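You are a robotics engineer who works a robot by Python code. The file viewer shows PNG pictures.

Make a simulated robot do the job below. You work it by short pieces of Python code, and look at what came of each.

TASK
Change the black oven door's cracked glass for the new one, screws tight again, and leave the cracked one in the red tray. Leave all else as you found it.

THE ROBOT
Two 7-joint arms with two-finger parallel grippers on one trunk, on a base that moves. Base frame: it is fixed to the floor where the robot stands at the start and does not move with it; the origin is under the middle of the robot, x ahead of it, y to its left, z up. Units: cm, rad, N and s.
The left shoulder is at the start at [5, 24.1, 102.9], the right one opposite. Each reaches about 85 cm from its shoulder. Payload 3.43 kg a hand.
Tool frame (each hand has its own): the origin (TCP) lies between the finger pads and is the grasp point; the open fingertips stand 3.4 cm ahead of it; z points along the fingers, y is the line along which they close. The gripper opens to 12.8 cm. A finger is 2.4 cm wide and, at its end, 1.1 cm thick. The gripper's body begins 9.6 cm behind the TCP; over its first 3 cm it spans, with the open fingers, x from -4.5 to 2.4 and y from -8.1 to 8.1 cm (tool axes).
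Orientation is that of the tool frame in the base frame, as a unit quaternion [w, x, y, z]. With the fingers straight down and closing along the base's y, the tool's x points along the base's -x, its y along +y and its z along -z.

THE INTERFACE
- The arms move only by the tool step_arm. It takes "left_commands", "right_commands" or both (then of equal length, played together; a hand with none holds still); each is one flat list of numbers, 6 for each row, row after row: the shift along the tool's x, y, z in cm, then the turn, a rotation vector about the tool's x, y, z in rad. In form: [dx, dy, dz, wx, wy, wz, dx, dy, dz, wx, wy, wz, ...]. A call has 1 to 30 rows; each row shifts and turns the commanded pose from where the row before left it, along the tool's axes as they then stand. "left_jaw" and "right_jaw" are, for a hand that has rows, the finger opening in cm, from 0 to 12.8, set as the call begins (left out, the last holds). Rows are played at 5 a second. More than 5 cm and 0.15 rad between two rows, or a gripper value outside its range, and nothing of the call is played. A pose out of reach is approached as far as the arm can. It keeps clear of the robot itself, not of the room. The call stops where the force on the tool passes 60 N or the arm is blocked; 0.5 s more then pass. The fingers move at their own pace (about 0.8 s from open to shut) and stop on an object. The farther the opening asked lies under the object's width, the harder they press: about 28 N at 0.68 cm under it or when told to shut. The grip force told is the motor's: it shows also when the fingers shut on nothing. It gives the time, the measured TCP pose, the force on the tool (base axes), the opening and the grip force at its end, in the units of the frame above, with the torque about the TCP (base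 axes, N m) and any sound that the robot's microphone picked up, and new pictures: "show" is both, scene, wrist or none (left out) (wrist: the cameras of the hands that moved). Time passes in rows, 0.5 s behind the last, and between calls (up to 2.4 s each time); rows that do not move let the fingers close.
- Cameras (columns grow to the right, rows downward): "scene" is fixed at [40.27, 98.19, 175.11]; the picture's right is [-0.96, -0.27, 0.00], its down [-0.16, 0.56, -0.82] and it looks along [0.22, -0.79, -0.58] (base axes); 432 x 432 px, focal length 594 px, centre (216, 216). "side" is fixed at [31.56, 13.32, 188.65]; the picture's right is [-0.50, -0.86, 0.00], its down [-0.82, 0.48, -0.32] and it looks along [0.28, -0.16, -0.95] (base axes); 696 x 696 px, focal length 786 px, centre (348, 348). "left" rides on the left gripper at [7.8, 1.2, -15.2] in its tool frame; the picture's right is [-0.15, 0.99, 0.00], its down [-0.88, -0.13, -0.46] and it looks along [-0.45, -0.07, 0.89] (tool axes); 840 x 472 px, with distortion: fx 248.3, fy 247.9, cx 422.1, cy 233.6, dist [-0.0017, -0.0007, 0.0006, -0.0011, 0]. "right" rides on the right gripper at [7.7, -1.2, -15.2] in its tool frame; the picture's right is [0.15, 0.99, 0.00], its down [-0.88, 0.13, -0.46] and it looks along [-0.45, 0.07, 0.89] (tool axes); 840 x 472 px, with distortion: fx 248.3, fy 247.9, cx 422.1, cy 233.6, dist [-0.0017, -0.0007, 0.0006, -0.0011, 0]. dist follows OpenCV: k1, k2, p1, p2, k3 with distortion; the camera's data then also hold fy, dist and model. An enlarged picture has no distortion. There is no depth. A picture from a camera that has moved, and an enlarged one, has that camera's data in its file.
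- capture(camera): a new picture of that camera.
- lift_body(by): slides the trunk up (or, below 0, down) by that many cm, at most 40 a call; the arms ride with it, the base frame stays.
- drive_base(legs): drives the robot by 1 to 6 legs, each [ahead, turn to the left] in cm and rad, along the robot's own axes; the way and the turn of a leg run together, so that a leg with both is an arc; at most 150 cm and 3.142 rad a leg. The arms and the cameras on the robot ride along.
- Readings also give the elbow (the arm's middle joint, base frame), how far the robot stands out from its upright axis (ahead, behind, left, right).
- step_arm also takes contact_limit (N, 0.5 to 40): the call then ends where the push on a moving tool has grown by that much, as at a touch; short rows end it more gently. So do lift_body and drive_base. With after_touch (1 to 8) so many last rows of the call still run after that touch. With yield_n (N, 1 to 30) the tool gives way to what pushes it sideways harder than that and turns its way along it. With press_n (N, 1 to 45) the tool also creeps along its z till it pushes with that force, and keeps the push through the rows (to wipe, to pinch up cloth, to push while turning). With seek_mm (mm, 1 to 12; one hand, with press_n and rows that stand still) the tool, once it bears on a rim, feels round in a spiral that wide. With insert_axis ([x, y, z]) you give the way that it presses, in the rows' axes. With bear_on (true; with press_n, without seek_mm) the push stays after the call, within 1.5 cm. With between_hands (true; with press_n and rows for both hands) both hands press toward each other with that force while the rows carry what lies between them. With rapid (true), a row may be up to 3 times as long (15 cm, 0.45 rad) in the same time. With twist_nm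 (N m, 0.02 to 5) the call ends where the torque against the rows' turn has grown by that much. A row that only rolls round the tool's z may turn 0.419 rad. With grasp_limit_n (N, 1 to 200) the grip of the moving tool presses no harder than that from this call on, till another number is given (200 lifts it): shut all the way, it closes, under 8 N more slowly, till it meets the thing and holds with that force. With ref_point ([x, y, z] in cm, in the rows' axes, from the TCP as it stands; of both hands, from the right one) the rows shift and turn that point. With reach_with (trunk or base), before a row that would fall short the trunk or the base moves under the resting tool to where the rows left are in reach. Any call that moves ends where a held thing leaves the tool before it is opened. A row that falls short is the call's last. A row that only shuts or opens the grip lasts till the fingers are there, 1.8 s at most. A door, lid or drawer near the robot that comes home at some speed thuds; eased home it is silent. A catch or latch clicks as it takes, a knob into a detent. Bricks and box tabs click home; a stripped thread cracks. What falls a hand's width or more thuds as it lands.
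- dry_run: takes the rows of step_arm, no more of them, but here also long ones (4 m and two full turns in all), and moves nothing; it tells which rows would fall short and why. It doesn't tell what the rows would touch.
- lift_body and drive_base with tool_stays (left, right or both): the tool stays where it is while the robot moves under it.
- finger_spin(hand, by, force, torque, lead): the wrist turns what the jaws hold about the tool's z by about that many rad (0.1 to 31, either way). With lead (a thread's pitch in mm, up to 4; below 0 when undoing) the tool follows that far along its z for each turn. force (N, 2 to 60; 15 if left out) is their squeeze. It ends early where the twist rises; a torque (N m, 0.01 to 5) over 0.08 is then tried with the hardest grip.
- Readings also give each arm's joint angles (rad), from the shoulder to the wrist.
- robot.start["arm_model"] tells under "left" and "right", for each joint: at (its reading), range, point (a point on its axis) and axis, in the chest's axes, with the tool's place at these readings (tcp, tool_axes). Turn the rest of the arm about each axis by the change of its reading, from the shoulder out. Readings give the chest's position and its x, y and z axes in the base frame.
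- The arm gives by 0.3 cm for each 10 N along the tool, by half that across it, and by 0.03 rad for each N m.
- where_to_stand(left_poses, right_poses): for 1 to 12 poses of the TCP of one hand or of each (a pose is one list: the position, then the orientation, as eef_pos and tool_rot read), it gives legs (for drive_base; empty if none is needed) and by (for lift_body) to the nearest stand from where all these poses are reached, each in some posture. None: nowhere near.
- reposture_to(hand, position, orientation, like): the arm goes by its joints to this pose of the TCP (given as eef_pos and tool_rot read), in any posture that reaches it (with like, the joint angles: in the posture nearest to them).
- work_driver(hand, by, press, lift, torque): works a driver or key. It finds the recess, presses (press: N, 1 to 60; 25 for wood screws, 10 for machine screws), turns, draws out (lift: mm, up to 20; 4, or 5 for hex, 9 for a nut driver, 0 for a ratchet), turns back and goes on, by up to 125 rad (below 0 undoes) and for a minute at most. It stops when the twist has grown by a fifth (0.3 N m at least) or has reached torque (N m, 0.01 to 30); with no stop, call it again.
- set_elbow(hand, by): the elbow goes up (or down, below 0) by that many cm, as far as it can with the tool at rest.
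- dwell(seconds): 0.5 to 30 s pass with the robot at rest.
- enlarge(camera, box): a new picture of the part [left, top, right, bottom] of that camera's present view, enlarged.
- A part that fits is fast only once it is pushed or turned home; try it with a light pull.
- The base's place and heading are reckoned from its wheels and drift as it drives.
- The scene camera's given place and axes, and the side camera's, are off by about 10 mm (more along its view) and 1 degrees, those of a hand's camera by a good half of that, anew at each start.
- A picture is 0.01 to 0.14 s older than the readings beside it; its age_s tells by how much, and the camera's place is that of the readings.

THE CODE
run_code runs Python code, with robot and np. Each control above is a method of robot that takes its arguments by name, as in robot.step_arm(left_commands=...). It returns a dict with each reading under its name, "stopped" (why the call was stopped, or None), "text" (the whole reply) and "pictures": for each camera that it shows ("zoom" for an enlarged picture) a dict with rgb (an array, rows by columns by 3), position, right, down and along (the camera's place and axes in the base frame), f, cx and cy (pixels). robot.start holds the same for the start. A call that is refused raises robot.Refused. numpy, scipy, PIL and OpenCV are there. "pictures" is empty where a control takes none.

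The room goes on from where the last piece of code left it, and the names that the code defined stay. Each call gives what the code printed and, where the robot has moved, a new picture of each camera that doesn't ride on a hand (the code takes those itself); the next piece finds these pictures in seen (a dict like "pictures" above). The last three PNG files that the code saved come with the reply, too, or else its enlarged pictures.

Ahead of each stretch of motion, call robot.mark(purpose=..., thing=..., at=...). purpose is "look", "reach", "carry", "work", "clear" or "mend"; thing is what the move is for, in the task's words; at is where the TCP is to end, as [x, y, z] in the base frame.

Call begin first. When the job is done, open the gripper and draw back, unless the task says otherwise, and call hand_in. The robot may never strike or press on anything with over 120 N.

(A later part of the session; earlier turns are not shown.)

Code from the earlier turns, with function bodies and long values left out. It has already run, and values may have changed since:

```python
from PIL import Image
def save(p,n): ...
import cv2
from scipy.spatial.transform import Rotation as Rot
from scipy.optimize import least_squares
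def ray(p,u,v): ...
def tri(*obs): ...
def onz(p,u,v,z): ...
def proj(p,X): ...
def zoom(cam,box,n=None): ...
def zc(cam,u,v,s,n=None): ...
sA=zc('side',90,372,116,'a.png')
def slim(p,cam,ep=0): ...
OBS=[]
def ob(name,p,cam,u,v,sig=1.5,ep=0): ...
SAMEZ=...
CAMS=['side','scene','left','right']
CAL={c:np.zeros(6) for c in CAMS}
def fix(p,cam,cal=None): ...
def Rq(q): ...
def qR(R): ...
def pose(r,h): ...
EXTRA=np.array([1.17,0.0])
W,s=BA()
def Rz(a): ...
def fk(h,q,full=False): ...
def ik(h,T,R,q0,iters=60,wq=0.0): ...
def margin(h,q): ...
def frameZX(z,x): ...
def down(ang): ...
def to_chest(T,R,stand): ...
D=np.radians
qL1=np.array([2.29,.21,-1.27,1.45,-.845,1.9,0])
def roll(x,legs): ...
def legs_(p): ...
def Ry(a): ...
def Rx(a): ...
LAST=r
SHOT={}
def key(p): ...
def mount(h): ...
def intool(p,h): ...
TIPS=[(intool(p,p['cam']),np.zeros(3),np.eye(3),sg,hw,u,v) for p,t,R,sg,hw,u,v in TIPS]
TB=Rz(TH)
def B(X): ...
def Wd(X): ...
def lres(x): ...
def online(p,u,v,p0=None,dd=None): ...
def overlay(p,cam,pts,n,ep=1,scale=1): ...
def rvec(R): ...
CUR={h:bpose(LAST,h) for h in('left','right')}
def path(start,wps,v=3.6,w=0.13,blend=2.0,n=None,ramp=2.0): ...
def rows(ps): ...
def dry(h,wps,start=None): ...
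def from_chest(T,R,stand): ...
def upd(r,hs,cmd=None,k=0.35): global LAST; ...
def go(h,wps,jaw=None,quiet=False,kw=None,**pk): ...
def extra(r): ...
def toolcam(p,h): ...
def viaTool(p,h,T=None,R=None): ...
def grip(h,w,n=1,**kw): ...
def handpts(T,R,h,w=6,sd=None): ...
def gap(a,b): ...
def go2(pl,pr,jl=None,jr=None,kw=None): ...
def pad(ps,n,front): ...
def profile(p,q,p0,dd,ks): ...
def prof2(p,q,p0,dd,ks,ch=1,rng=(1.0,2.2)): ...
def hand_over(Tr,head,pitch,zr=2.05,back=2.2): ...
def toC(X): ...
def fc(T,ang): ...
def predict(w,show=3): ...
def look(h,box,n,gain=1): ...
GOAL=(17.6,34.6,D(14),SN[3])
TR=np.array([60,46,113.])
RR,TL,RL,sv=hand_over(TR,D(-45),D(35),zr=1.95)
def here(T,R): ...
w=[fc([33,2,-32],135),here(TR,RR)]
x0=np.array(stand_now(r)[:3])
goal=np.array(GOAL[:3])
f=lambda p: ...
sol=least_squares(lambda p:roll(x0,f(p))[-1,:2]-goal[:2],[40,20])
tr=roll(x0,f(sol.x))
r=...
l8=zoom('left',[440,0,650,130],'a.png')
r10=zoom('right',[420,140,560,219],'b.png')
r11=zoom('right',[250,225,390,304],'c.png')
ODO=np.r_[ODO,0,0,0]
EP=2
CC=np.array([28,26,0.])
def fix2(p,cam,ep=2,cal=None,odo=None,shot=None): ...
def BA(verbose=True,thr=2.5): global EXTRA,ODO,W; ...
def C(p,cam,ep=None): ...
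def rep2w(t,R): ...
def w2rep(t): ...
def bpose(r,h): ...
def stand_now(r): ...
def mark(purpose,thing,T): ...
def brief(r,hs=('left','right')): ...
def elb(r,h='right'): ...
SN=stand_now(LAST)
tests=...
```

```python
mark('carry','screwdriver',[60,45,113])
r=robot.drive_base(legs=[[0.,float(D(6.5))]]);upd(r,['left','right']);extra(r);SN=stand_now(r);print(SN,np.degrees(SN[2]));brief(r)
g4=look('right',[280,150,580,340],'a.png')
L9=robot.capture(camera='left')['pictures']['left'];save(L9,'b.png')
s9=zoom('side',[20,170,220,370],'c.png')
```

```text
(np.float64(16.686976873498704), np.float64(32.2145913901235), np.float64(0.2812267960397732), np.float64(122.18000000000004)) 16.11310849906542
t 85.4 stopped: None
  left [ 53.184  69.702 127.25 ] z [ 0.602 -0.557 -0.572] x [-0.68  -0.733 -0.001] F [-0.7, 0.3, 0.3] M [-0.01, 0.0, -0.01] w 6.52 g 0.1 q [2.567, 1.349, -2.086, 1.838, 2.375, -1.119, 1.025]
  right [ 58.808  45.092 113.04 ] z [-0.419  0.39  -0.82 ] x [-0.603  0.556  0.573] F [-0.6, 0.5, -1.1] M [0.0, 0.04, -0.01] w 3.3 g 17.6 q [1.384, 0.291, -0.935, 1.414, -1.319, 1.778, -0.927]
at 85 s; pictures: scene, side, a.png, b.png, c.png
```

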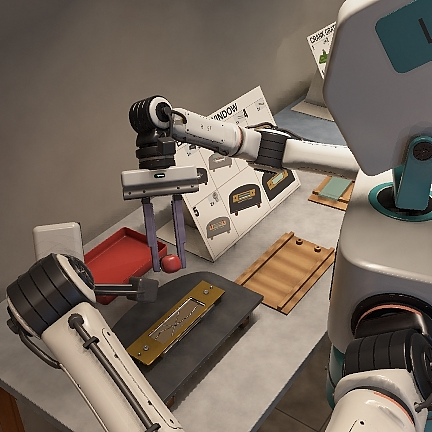

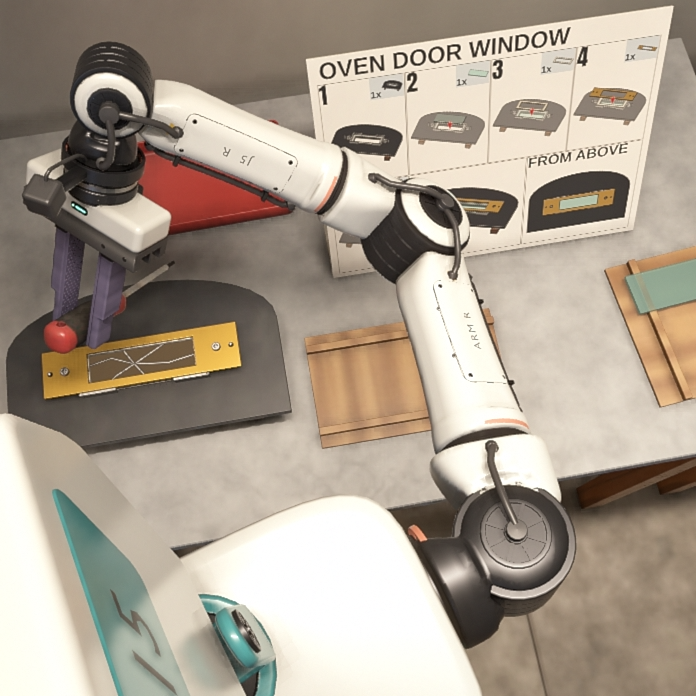

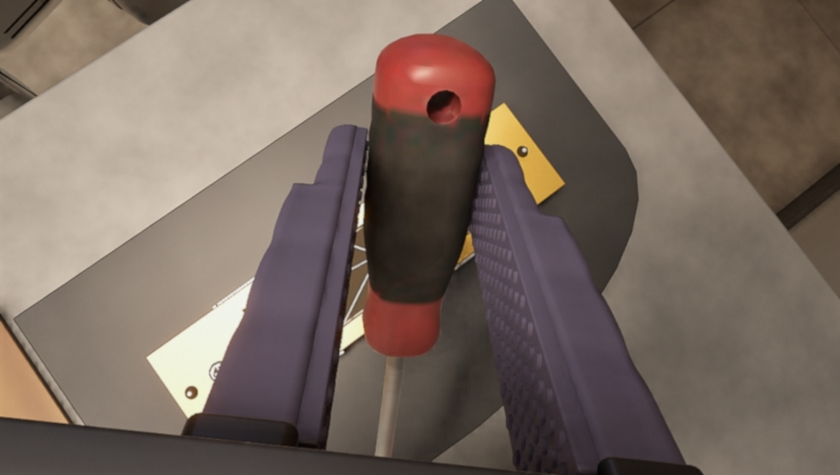

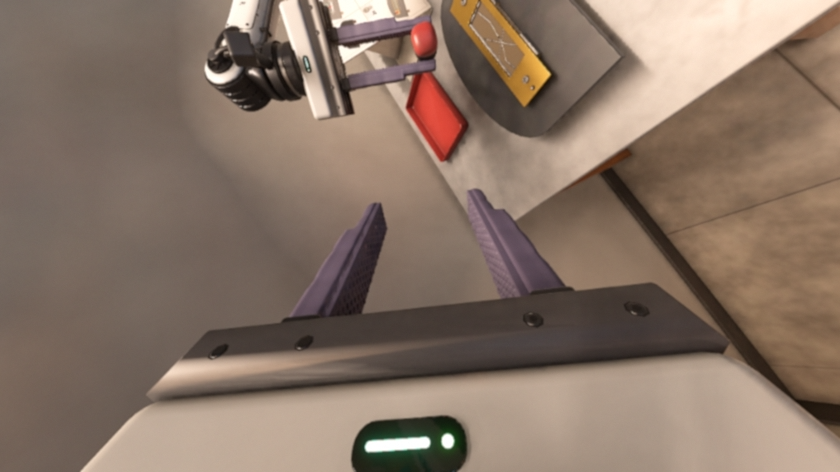

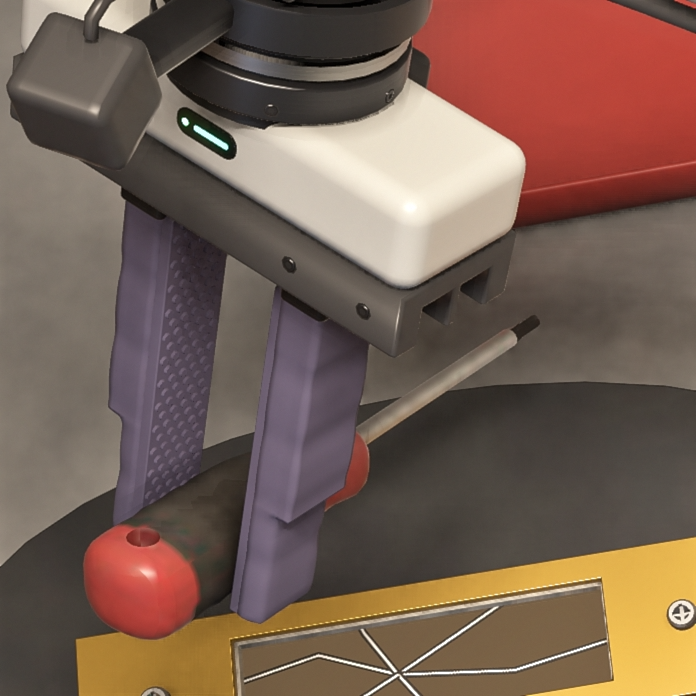

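```python
l9=zoom('left',[400,0,610,119],'a.png')
ODO=np.r_[ODO,ODO[3:6]];EP=3
for n,(u,v) in dict(pinA=(523,150),pinB=(191,391),fA_far=(565,184),fA_near=(504,102),fB_near=(147,357),doorNR=(13,320)).items(): ob(n,g4,'right',u,v,1.5,3)
s=BA();upd(LAST,['left','right'])
print([(n,proj(C(l9,'left'),W[n]).round()) for n in('scrA','scrB','pinA','fA_far','fA_near')])
def camB(p,cam):
    q=C(p,cam)
    for k in('right','down','along'): q[k]=TB.T@q[k]
    q['position']=B(q['position']);return q
def camT(q,T,R):
    q=dict(q)
    for k in('right','down','along'): q[k]=R.T@q[k]
    q['position']=R.T@(q['position']-T);return q
qs=camT(camB(s9,'side'),*CUR['right']);qr=toolcam(g4,'right')
print('finger tip corners in side view',[proj(qs,[sx*1.15,-(1.65+.1),3.4]).round() for sx in(1,-1)])
print('hole',tri((qs,143,537),(qr,444,106)))
pf=prof2(g4,qr,np.array([4.4,0,1.95]),np.array([-1.,0,0]),np.arange(1.5,10.1,.5),ch=0,rng=(1.0,1.9));print(pf.T)
def fitline(obs,x0):
    def f(x):
        p0=np.array([0,x[0],x[1]]);dd=np.array([-1,x[2],x[3]]);r=[]
        for q,u,v in obs:
            o,e=ray(q,u,v);n=np.cross(e,dd);r.append((o-p0)@n/np.linalg.norm(n))
        return r
    s=least_squares(f,x0);return s.x,s.fun
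x,f_=fitline([(qr,394.5,357),(qr,384,456),(qr,402,325),(qr,432,100),(qs,538,320),(qs,363,436),(qs,141,582)],[0,2,0,0]);print(x,f_)
p0=np.array([0,x[0],x[1]]);dd=np.array([-1,x[2],x[3]]);dd/=np.linalg.norm(dd)
print('tip',online(qs,539,319.5,p0,dd),'butt',online(qr,437,34,p0,dd))
```

```text
side [-0.008 -0.362 -0.649] [-0.046 -0.658  2.247]
scene [ 0.748 -0.684  0.034] [ 0.393 -1.481 -0.621]
left [-0.139 -0.427  0.057] [-0.12   0.294  0.386]
right [-0.167 -0.647  0.288] [-0.333 -0.414  0.791]
odo [-0.28   0.782 -0.016 -0.802  1.029  0.016 -0.792  0.982  0.013] extra [1.133 0.099]
  res gNL scene 0 [-0.377  2.916]
  res gFR left 0 [ 3.344 -0.031]
  res gNL right 1 [-3.321  0.548]
[('scrA', array([501., 319.])), ('scrB', array([257.,  10.])), ('pinA', array([528., 353.])), ('fA_far', array([498., 428.])), ('fA_near', array([603., 298.]))]
finger tip corners in side view [array([238., 608.]), array([291., 573.])]
hole (array([3.067, 0.189, 0.72 ]), array([0.091, 0.091]))
[[ 1.5    2.     2.5    3.     3.5    4.     4.5    5.     5.5    6.     6.5    7.     7.5    8.     8.5    9.     9.5   10.   ]
 [ 3.5    3.27   3.19   3.29   3.28   3.26   3.22   3.24   3.14   3.28   3.23   3.17   3.09   2.59   2.81   2.78   3.04   3.14 ]
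 [ 0.01  -0.085 -0.065 -0.025  0.02   0.02   0.04   0.04   0.04  -0.05  -0.085 -0.125 -0.175 -0.035 -0.065 -0.13  -0.23  -0.19 ]]
[-0.007  2.104  0.031  0.02 ] [ 0.074 -0.03  -0.033 -0.011 -0.004  0.009 -0.004]
tip (np.float64(15.872724041217841), np.float64(0.0003252167018994278)) butt (np.float64(-4.487465194776914), np.float64(0.09161067263606551))
at 85 s; pictures: a.png
```

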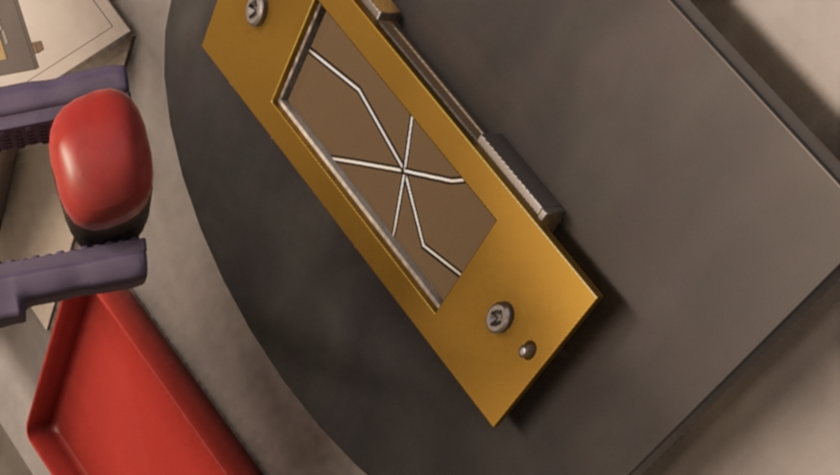

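```python
for n,(u,v) in dict(scrA=(498,318),scrB=(254,11),pinA=(523,352),fA_far=(495,426),fA_near=(599,296),fB_far=(202,45),crack=(404,170)).items(): ob(n,l9,'left',u,v,1.5,3)
s=BA(False);print(ODO);upd(LAST,['left','right'])
for u,v in((484,146),(470,232),(368,127)): print(onz(qr,u,v,3.4))
Tr,Rr=CUR['right'];SDr=(p0.copy(),dd.copy())
sv=Rr@dd;ax=Tr+Rr@p0
yl=Rr[:,2]-sv*(sv@Rr[:,2]);RL=frameZX(sv,np.cross(yl,sv));TL=ax-1.7*sv;print(TL,RL,CUR['left'][1])
pl=path(CUR['left'],[(TL-14*sv,RL),(TL-8*sv,RL)],v=3.0)
print(np.round([gap(handpts(*a,'left',6),handpts(Tr,Rr,'right',3.3)) for a in pl],1))
mark('reach','screwdriver',TL)
r=go('left',[(TL-14*sv,RL),(TL-8*sv,RL)],v=3.0,jaw=5.2)
h1=look('left',[290,130,570,290],'a.png');h2=look('right',[260,30,600,260],'b.png')
```

```text
[-0.271  0.794 -0.016 -0.811  1.032  0.015 -0.796  1.056  0.013]
[1.081 1.851 3.4  ]
[-1.959  1.998  3.4  ]
[ 1.193 -1.745  3.4  ]
[ 56.907  46.704 112.316] [[-0.662 -0.431  0.613]
 [-0.749  0.402 -0.526]
 [-0.02  -0.808 -0.589]] [[-0.682 -0.417  0.601]
 [-0.731  0.39  -0.559]
 [-0.001 -0.821 -0.572]]
[19.2 18.6 16.9 14.9 13.  11.5 10.5  8.9  6.4  4.4  3.8]
t 87.9 stopped: None
  left [ 51.998  50.742 117.12 ] z [ 0.614 -0.527 -0.588] x [-0.663 -0.749 -0.02 ] F [-0.7, 0.5, 0.7] M [-0.03, 0.01, 0.01] w 5.26 g 0.0 q [2.435, 1.114, -2.124, 2.424, 1.681, -0.562, 1.925]
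   err [-0.001 -0.173  0.094] rows 10
   >> left joints allow a turn about the tool's z of: [4.887, -1.222]
at 88 s; pictures: scene, side, a.png, b.png
```

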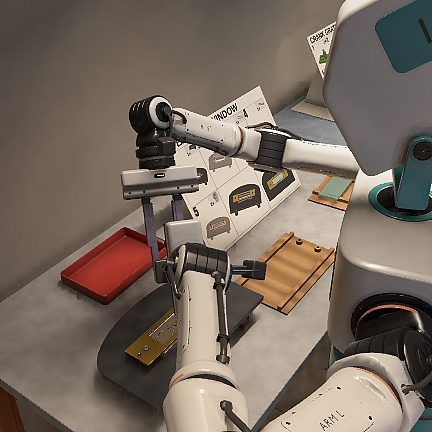

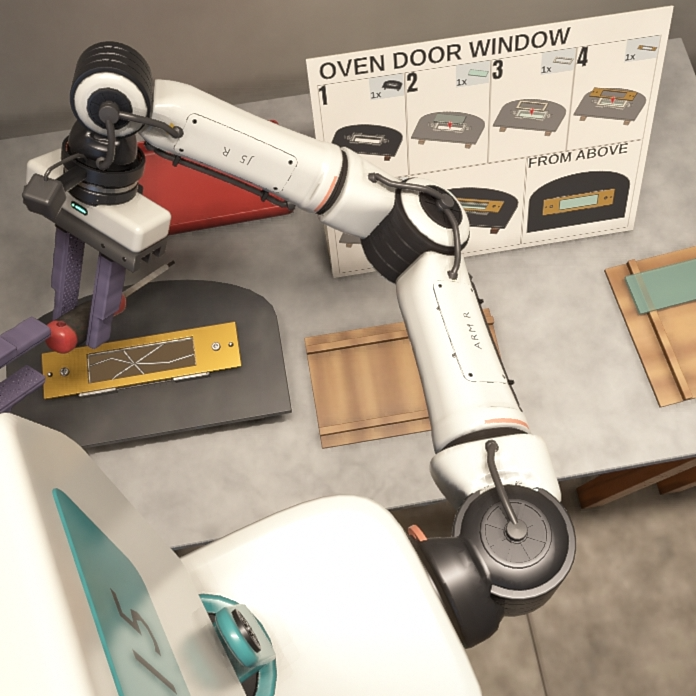

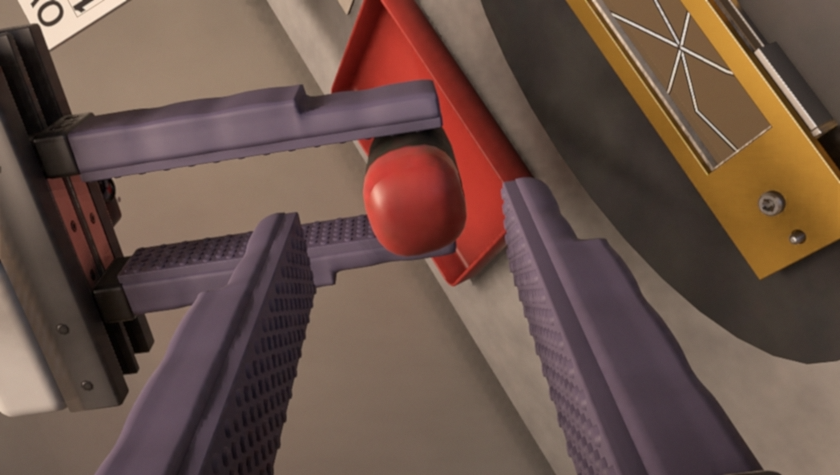

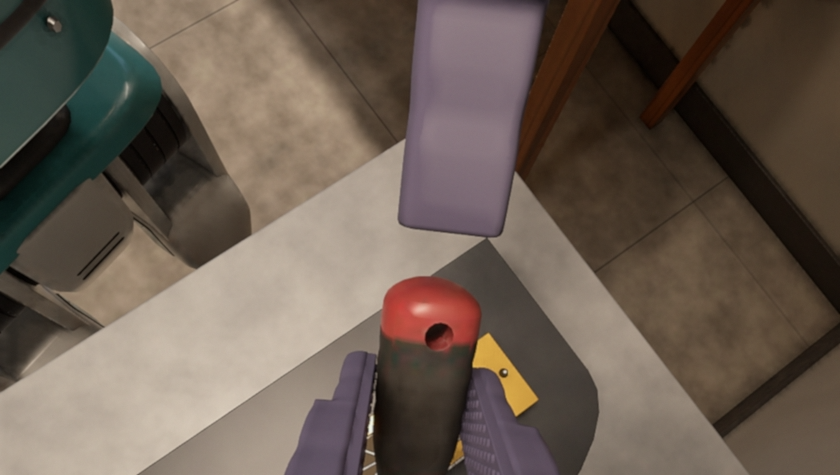

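```python
q=toolcam(h2,'right');Tr,Rr=CUR['right'];Tl,Rl=CUR['left']
for y in(-2.7,-3.6):
    for x_ in(1.2,-1.2): X=Rr.T@(Tl+Rl@[x_,y,3.4]-Tr);print('pred',X,proj(q,X))
for z in(-0.8,-1.4): print(z,[onz(q,u,v,z)[:2] for u,v in((399,215),(504,226),(450,234))],[onz(q,u,v,z-.4)[:2] for u,v in((409,100),(529,100),(417,10),(543,10))])
print('axis at those x',[(x_,round(SDr[0][1]-x_*SDr[1][1],2)) for x_ in(6.3,9.5,12)])
ql=toolcam(h1,'left');print('butt centre in left tool',onz(ql,414,200,6.6),onz(ql,414,200,6.2))
```

```text
pred [ 6.19  -1.448 -0.775] [401.733 224.377]
pred [ 6.264  0.951 -0.776] [496.027 235.158]
pred [ 6.172 -1.448 -1.675] [401.232 229.673]
pred [ 6.246  0.951 -1.676] [501.706 241.118]
-0.8 [array([ 6.4  , -1.545]), array([6.507, 1.096]), array([ 6.134, -0.209])] [array([ 8.805, -1.641]), array([9.163, 0.971]), array([10.384, -1.702]), array([10.733,  0.863])]
-1.4 [array([ 6.457, -1.544]), array([6.56 , 0.981]), array([ 6.203, -0.267])] [array([ 8.754, -1.635]), array([9.096, 0.858]), array([10.262, -1.693]), array([10.595,  0.755])]
axis at those x [(6.3, np.float64(-0.2)), (9.5, np.float64(-0.3)), (12, np.float64(-0.38))]
butt centre in left tool [-0.067  0.272  6.6  ] [0.07  0.286 6.2  ]
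at 88 s; pictures: none, as the robot has not moved
```

```python
Tl,Rl=CUR['left'];TL=Tl+Rl@np.array([0,0.15,8.0])
mark('reach','screwdriver',TL)
r=go('left',[(TL,Rl)],v=2,kw=dict(contact_limit=4))
if not r['stopped']:
    h3=look('right',[300,130,560,290],'b.png')
    r=grip('left',0);brief(r,['right'])
    h4=look('right',[300,130,560,290],'c.png');h5=look('left',[290,130,570,290],'a.png')
```

```text
t 91.5 stopped: None
  left [ 56.813  46.697 112.34 ] z [ 0.614 -0.527 -0.588] x [-0.663 -0.749 -0.02 ] F [-0.4, -0.4, -0.9] M [0.04, 0.0, 0.02] w 5.26 g 0.1 q [2.232, 0.845, -2.133, 2.325, 1.203, -0.431, 2.358]
   err [-0.03  -0.004  0.11 ] rows 7
   >> left joints allow a turn about the tool's z of: [6.283, -0.698]
t 92.6 stopped: None
  left [ 56.713  46.787 112.31 ] z [ 0.612 -0.523 -0.593] x [-0.661 -0.75  -0.021] F [-0.9, 0.6, -0.1] M [0.01, 0.01, 0.0] w 2.89 g 28.0 q [2.232, 0.845, -2.133, 2.327, 1.204, -0.435, 2.356]
   >> left joints allow a turn about the tool's z of: [6.283, -0.698]
t 92.6 stopped: None
  right [ 58.877  44.965 113.08 ] z [-0.418  0.392 -0.82 ] x [-0.599  0.559  0.573] F [0.9, -1.0, 0.1] M [0.06, 0.05, 0.06] w 3.3 g 17.8 q [1.384, 0.293, -0.934, 1.412, -1.319, 1.778, -0.929]
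at 93 s; pictures: scene, side, b.png, c.png, a.png
```

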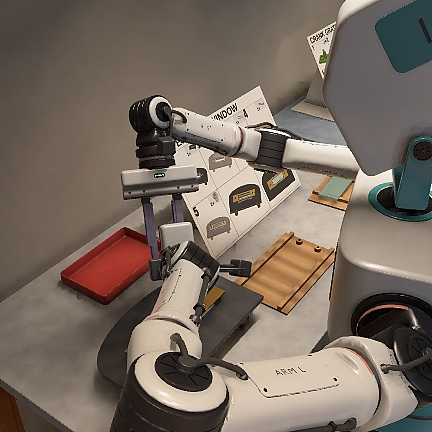

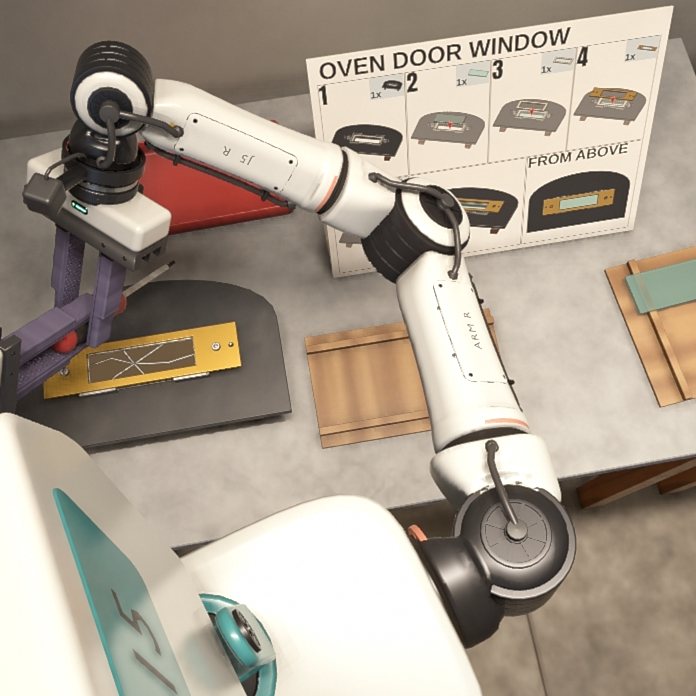

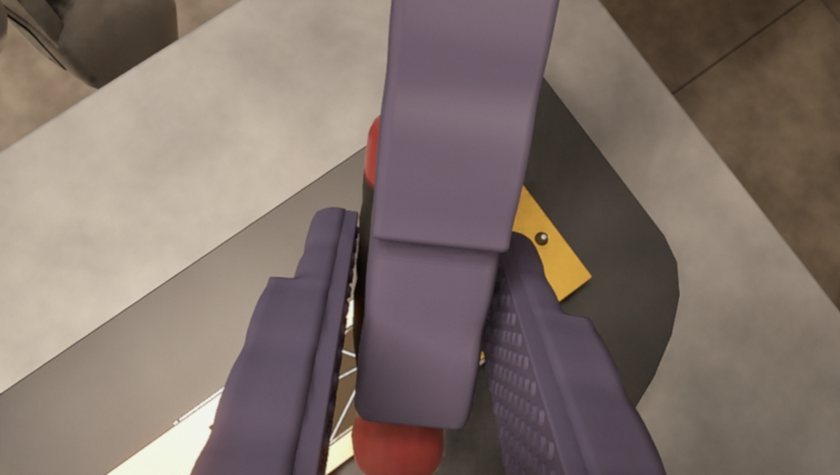

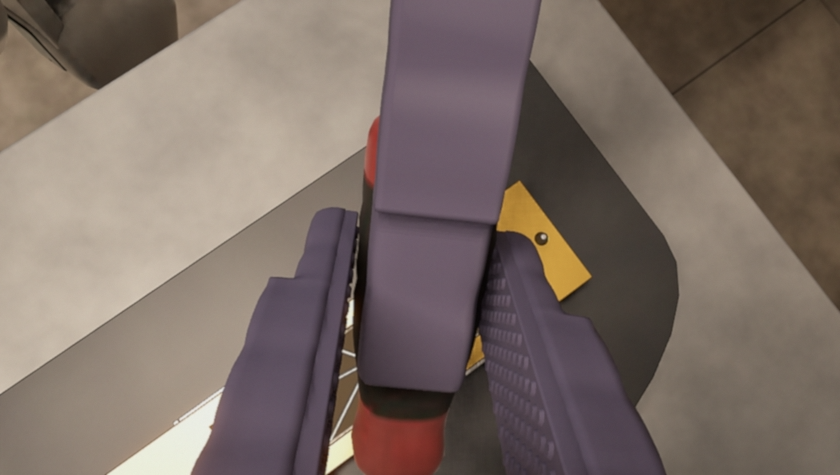

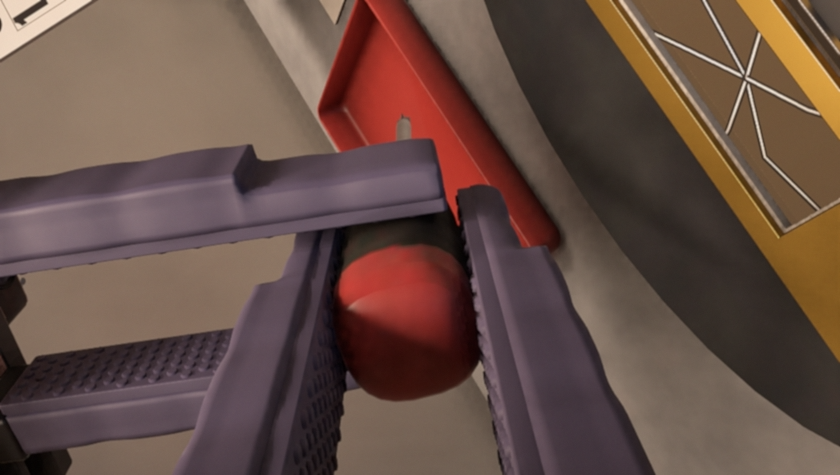

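```python
HO={'left':CUR['left'],'right':CUR['right']}
Tr,Rr=CUR['right'];PARK=(np.array([54,10,112.]),down(D(160)))
SA,SB=B(W['scrA']),B(W['scrB']);print(SA,SB)
RD=down(D(228));LT=17.65
mark('clear','screwdriver',PARK[0])
pr=[CUR['right']]*3+path(CUR['right'],[(Tr-7.5*Rr[:,2],Rr,1.5),(np.array([62,28,119.]),Rot.from_rotvec(rvec(PARK[1]@Rr.T)*.4).as_matrix()@Rr),PARK],v=3.6)
pl=path(CUR['left'],[(SA+[0,0,LT+2.5],RD)],v=2.5,w=.11)
n=len(pr)+2;pr=pad(pr,n,False);pl=pad(pl,n,True)
print(n,np.round([gap(handpts(*a,'left',3,'axial'),handpts(*b,'right',6)) for a,b in zip(pl,pr)],1))
print(robot.dry_run(left_commands=rows(pl),right_commands=rows(pr))['text'])
print(min((T+R[:,2]*LT)[2] for T,R in pl))
```

```text
[58.627 53.041 95.943] [58.642 34.625 95.945]
21 [ 0.9  0.9  0.9  0.9  0.7  0.8  1.1  1.8  2.   3.4  6.2  9.6 13.1 16.8 20.6 22.5 24.8 26.7 26.7 26.3 26.2]
every row is in reach
97.98019518376978
at 93 s; pictures: scene, side
```

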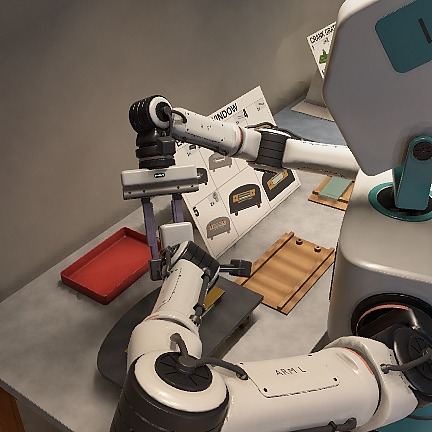

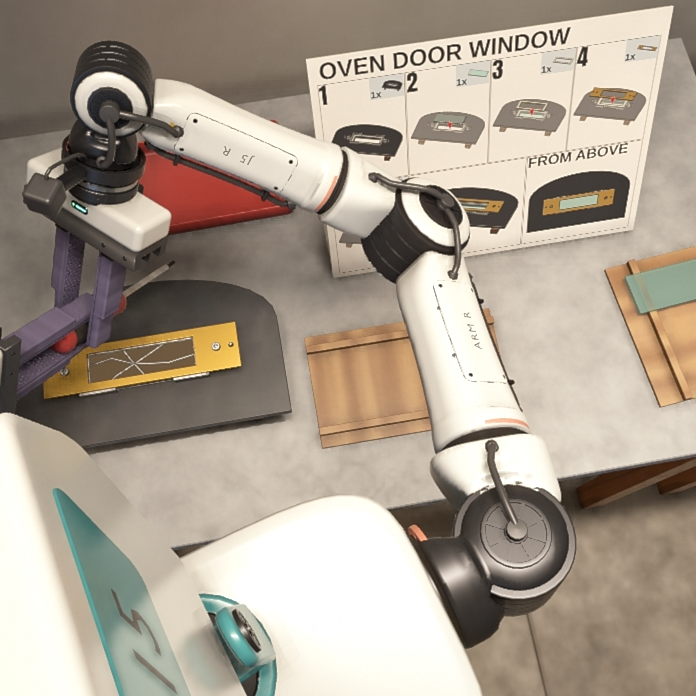

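```python
mark('carry','screwdriver',pl[-1][0])
r=go2(pl,pr,jr=6.5)
def at(cam,X,s,n=None,gain=1):
    p0=robot.capture(camera=cam)['pictures'][cam];u,v=proj(camB(p0,cam),X);H,Wd_=p0['rgb'].shape[:2];sx,sy=s/2,s/2*H/Wd_
    u=np.clip(u,sx,Wd_-sx);v=np.clip(v,sy,H-sy);p=zoom(cam,[u-sx,v-sy,u+sx,v+sy])
    if n: Image.fromarray(np.clip(p['rgb']*float(gain),0,255).astype('uint8')).save(n)
    return p
k1=at('left',SA+[0,0,1],140,'a.png');k2=at('right',SA+[0,0,4],140,'b.png');k3=at('scene',SA+[0,0,4],72,'c.png')
```

```text
t 97.5 stopped: None
  left [ 58.704  53.144 116.01 ] z [ 0.002  0.001 -1.   ] x [-0.668 -0.744 -0.002] F [0.1, 0.3, -0.7] M [-0.01, 0.02, 0.0] w 2.89 g 27.9 q [2.279, 0.34, -2.009, 1.508, 2.241, -1.482, 1.546]
  right [ 53.735  10.036 112.08 ] z [-0.002  0.002 -1.   ] x [-0.94   0.341  0.003] F [-1.1, 0.5, 0.1] M [0.05, 0.05, -0.03] w 6.55 g 0.1 q [1.785, 1.365, -1.269, 2.286, -1.183, 1.918, -1.518]
   >> left joints allow a turn about the tool's z of: [4.712, -1.745]
   >> right joints allow a turn about the tool's z of: [4.538, -1.396]
at 98 s; pictures: scene, side, a.png, b.png, c.png
```

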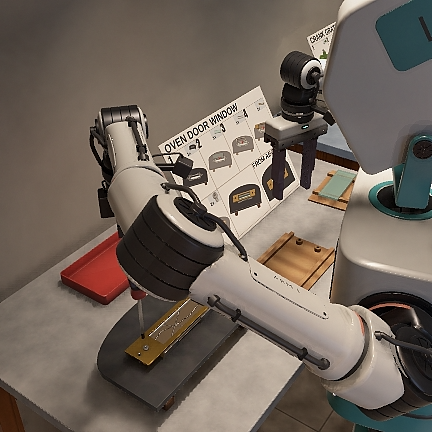

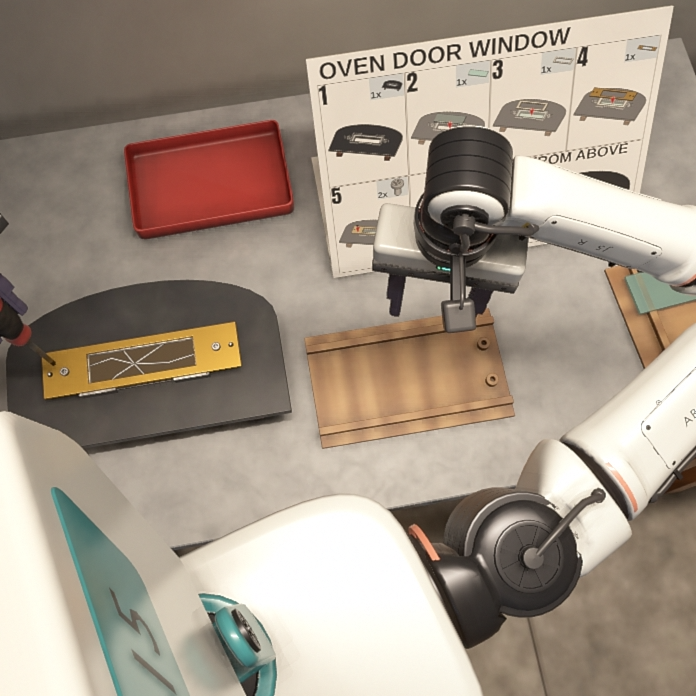

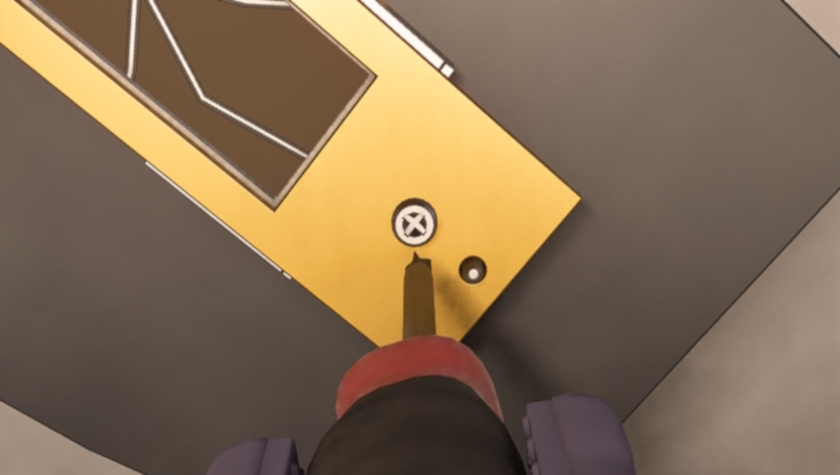

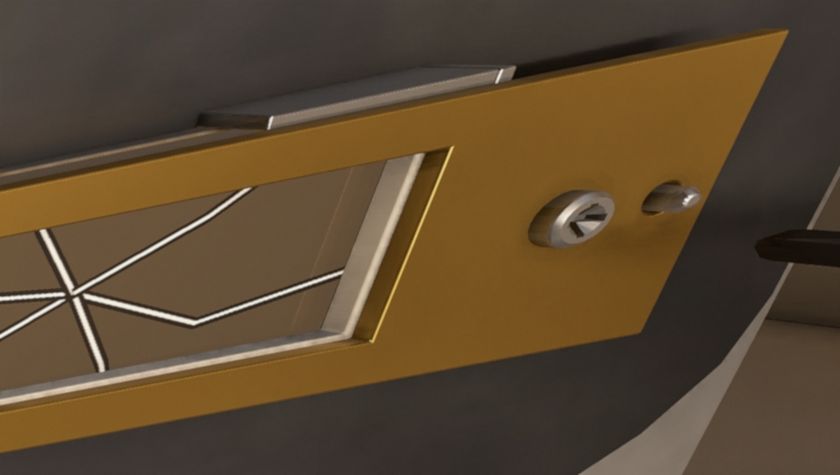

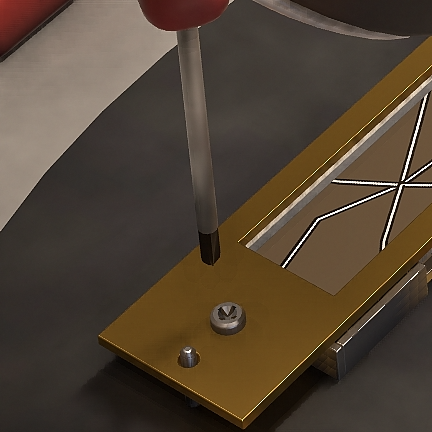

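```python
k4=at('side',SA+[0,0,3],116,'a.png')
for p,c,dct in((k1,'left',dict(scrA=(414,224),pinA=(473,273),fA_near=(581,199))),(k2,'right',dict(scrA=(587,220),pinA=(693,201),fA_near=(788,30),fA_far=(641,333),crack=(73,294))),(k3,'scene',dict(scrA=(227,312),pinA=(188,350)))):
    for n,(u,v) in dct.items(): ob(n,p,c,u,v,1.5,3)
s=BA();SA,SB=B(W['scrA']),B(W['scrB']);print(SA,SB)
qa,qb,qc=camB(k1,'left'),camB(k2,'right'),camB(k3,'scene')
print('screw',tri((qa,414,224),(qb,587,220),(qc,227,312)))
tipX,e=tri((qb,755,247),(qc,212,264));print('tip',tipX,e,proj(qa,tipX),proj(camB(k4,'side'),tipX))
Tl,Rl=CUR['left'];print('tip in tool',Rl.T@(tipX-Tl),CUR['left'][0])
def fitv(obs):
    def f(x):
        p0=np.array([x[0],x[1],98.5]);dd=np.array([x[2],x[3],1]);r=[]
        for q,u,v in obs:
            o,e=ray(q,u,v);n=np.cross(e,dd);r.append((o-p0)@n/np.linalg.norm(n))
        return r
    s=least_squares(f,[58,53,0,0]);return s.x,s.fun
print(fitv([(qa,419,335),(qa,417,264),(qb,755,247),(qb,838,248),(qc,211,260),(qc,188,30)]))
```

```text
side [ 0.009 -0.326 -0.671] [-0.113 -0.635  2.264]
scene [ 0.774 -0.696  0.03 ] [ 0.431 -1.445 -0.549]
left [-0.161 -0.421  0.05 ] [-0.117  0.295  0.386]
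right [-0.201 -0.698  0.257] [-0.315 -0.424  0.791]
odo [-0.256  0.794 -0.016 -0.802  1.042  0.015 -0.779  1.083  0.013] extra [1.132 0.098]
  res gNL scene 0 [-0.362  2.915]
  res gFR left 0 [ 3.326 -0.014]
  res gNL right 1 [-3.334  0.541]
[58.629 53.043 95.935] [58.656 34.638 95.938]
screw (array([58.624, 53.037, 95.943]), array([0.005, 0.011, 0.014]))
tip [58.855 53.264 98.108] [0.038 0.038] [415.049 259.656] [334.869 350.094]
tip in tool [-0.262 -0.022 17.957] [ 58.654  53.077 116.064]
(array([58.832, 53.281, -0.011,  0.001]), array([ 0.007, -0.014,  0.054, -0.046,  0.006, -0.003]))
at 98 s; pictures: a.png
```

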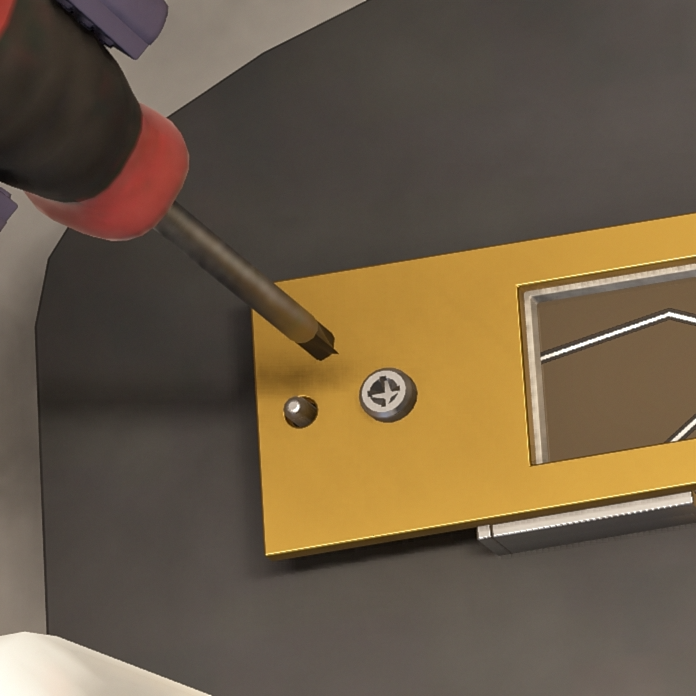

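```python
qd=camB(k4,'side');print(proj(qd,SA),'seen (385,391)')
tipX,e=tri((qb,755,247),(qa,415.5,252),(qd,339,354));print('tip',tipX,e)
TIP=Rl.T@(tipX-Tl);print(TIP)
T=Tl+(SA+[0,0,.55]-tipX)
mark('work','screw',T)
r=go('left',[(T,Rl)],v=1.2)
k1=at('left',SA+[0,0,1],140,'a.png');k2=at('right',SA+[0,0,1],140,'b.png');k4=at('side',SA+[0,0,3],116,'c.png')
```

```text
[384.765 391.146] seen (385,391)
tip [58.76  53.147 98.2  ] [0.09  0.055 0.034]
[-0.112 -0.029 17.864]
t 98.7 stopped: None
  left [ 58.545  53.017 114.3  ] z [ 0.001 -0.002 -1.   ] x [-0.667 -0.745  0.   ] F [-0.2, 0.9, -1.5] M [-0.01, -0.01, -0.01] w 2.89 g 27.9 q [2.255, 0.346, -2.018, 1.543, 2.218, -1.443, 1.567]
   err [ 0.023  0.045 -0.049] rows 4
   >> left joints allow a turn about the tool's z of: [4.712, -1.745]
at 99 s; pictures: scene, side, a.png, b.png, c.png
```

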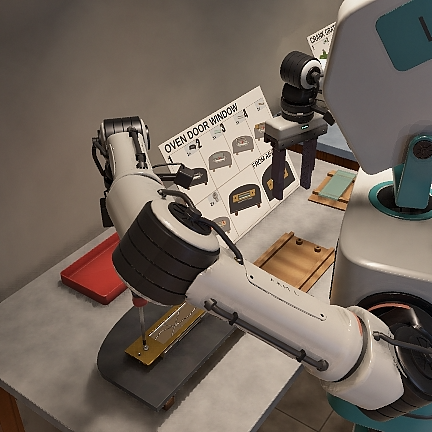

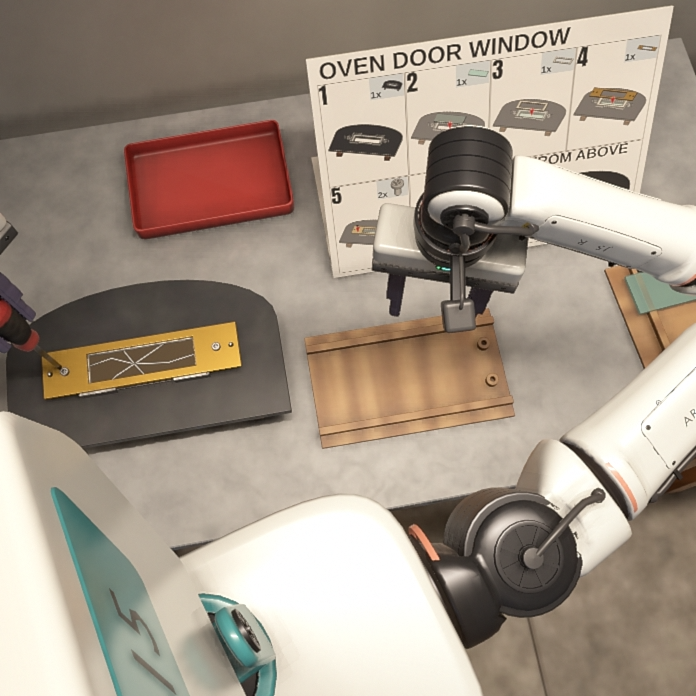

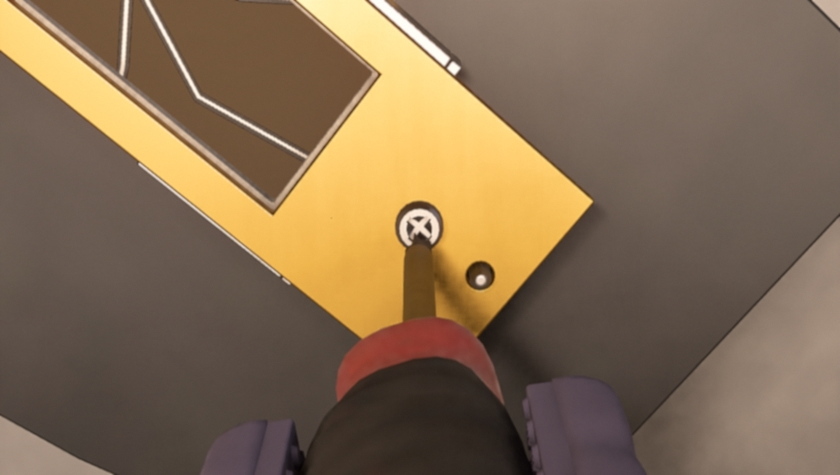

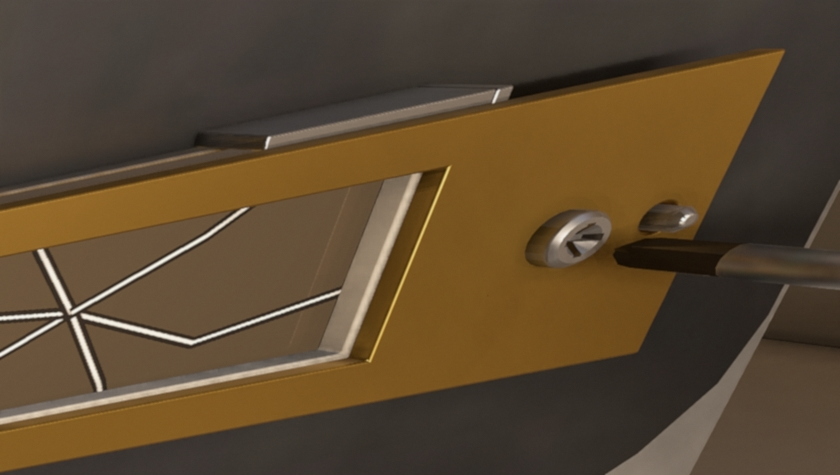

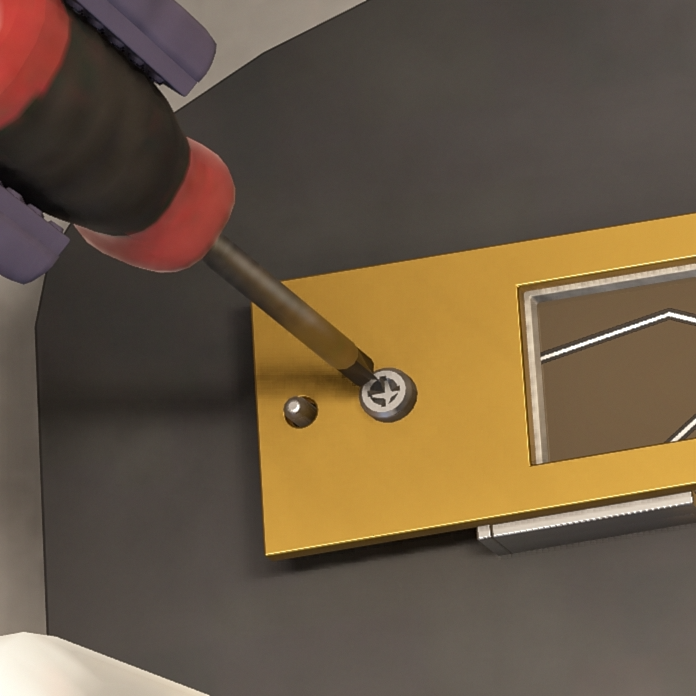

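```python
PRE_A=CUR['left']
r=robot.work_driver(hand='left',by=-25,press=10,lift=4);upd(r,['left','right']);brief(r,['left']);extra(r)
k1=at('left',SA+[0,0,1],140,'a.png');k2=at('right',SA+[0,0,1],140,'b.png');k3=at('scene',SA+[0,0,2],72,'c.png')
```

```text
t 165.3 stopped: None
  left [ 58.572  53.114 114.02 ] z [-0.    -0.007 -1.   ] x [-0.032 -0.999  0.007] F [0.5, 0.1, -0.6] M [-0.02, 0.0, -0.01] w 2.89 g 28.0 q [1.934, 0.419, -1.581, 1.545, 1.906, -1.71, 2.407]
   >> turned: -1.414
at 165 s; pictures: scene, side, a.png, b.png, c.png
```

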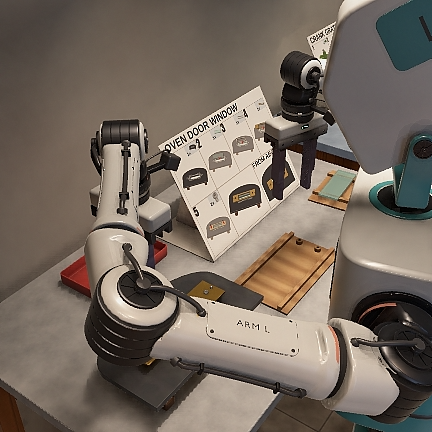

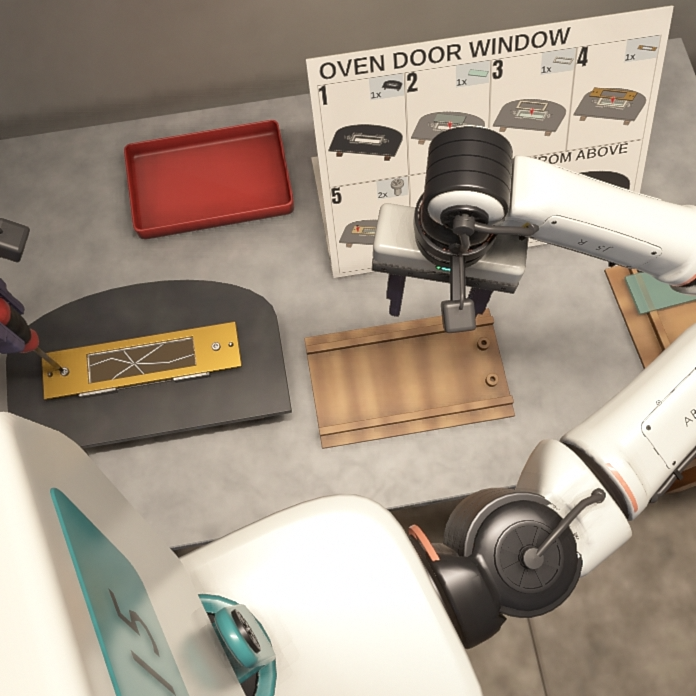

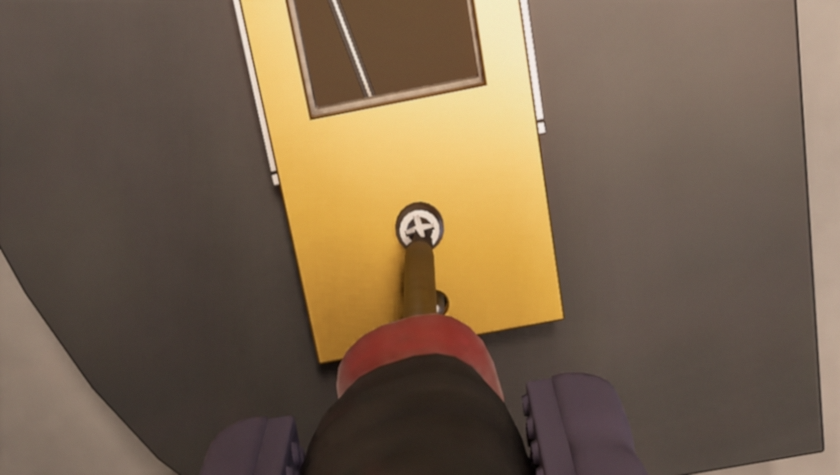

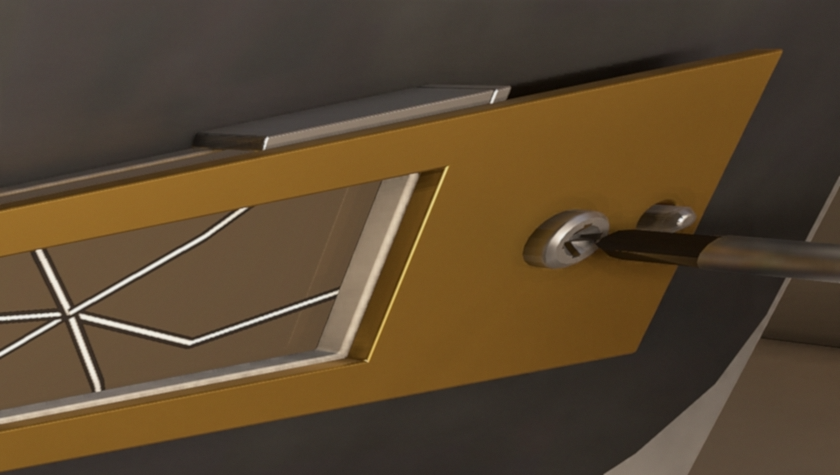

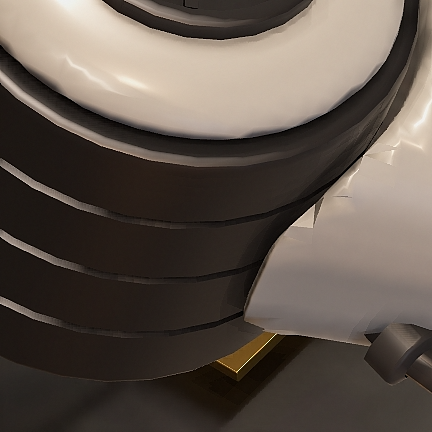

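```python
print(r['text']);print({k:v for k,v in r.items() if k not in('text','pictures')})
k5=at('side',SA+[0,0,3],116)
def crop(p,X,cam,s=45):
    u,v=proj(camB(p,cam),X);return Image.fromarray(p['rgb']).crop((int(u-s),int(v-s),int(u+s),int(v+s))).resize((400,400),Image.BICUBIC)
im=Image.new('RGB',(1200,400))
for i,p in enumerate((sA,k4,k5)): im.paste(crop(p,SA,'side'),(400*i,0))
im.save('a.png')
```

```text
t: 165.3
left_eef_pos: [74.23, 27.64, 114.02]
left_tool_rot: [-0.003, -0.552, 0.834, -0.002]
left_ft_force: [0.5, 0.1, -0.6]
left_moment: [-0.02, 0.0, -0.01]
left_width: 2.89
left_grip_force: 28.0
left_joint angles: [1.934, 0.419, -1.581, 1.545, 1.906, -1.71, 2.407]
left_elbow: [62.58, 55.24, 132.73]
right_eef_pos: [54.19, -10.71, 112.12]
right_tool_rot: [-0.001, 0.351, 0.936, 0.001]
right_ft_force: [0.3, -0.2, -0.1]
right_moment: [0.0, 0.0, 0.02]
right_width: 6.55
right_grip_force: 0.1
right_joint angles: [1.785, 1.365, -1.269, 2.286, -1.183, 1.916, -1.517]
right_elbow: [35.64, -31.56, 124.6]
trunk travel left (down, up): [-39.5, 0.6]
robot x, y, heading: [27.53, 23.07, -0.091]
stands out: [53.0, 28.0, 40.8, 60.5]
chest position: [27.63, 23.27, 122.43]
chest axes: [[0.9959, -0.0906, 0.0001], [0.0906, 0.9959, -0.0001], [-0.0001, 0.0001, 1.0]]
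turned: -1.414
{'stopped': None, 't': 165.3, 'left_eef_pos': [74.23, 27.64, 114.02], 'left_tool_rot': [-0.003, -0.552, 0.834, -0.002], 'left_ft_force': [0.5, 0.1, -0.6], 'left_moment': [-0.02, 0.0, -0.01], 'left_width': 2.89, 'left_grip_force': 28.0, 'left_joint angles': [1.934, 0.419, -1.581, 1.545, 1.906, -1.71, 2.407], 'left_elbow': [62.58, 55.24, 132.73], 'right_eef_pos': [54.19, -10.71, 112.12], 'right_tool_rot': [-0.001, 0.351, 0.936, 0.001], 'right_ft_force': [0.3, -0.2, -0.1], 'right_moment': [0.0, 0.0, 0.02], 'right_width': 6.55, 'right_grip_force': 0.1, 'right_joint angles': [1.785, 1.365, -1.269, 2.286, -1.183, 1.916, -1.517], 'right_elbow': [35.64, -31.56, 124.6], 'trunk travel left (down, up)': [-39.5, 0.6], 'robot x, y, heading': [27.53, 23.07, -0.091], 'stands out': [53.0, 28.0, 40.8, 60.5], 'chest position': [27.63, 23.27, 122.43], 'chest axes': [[0.9959, -0.0906, 0.0001], [0.0906, 0.9959, -0.0001], [-0.0001, 0.0001, 1.0]], 'turned': -1.414}
at 165 s; pictures: a.png
```

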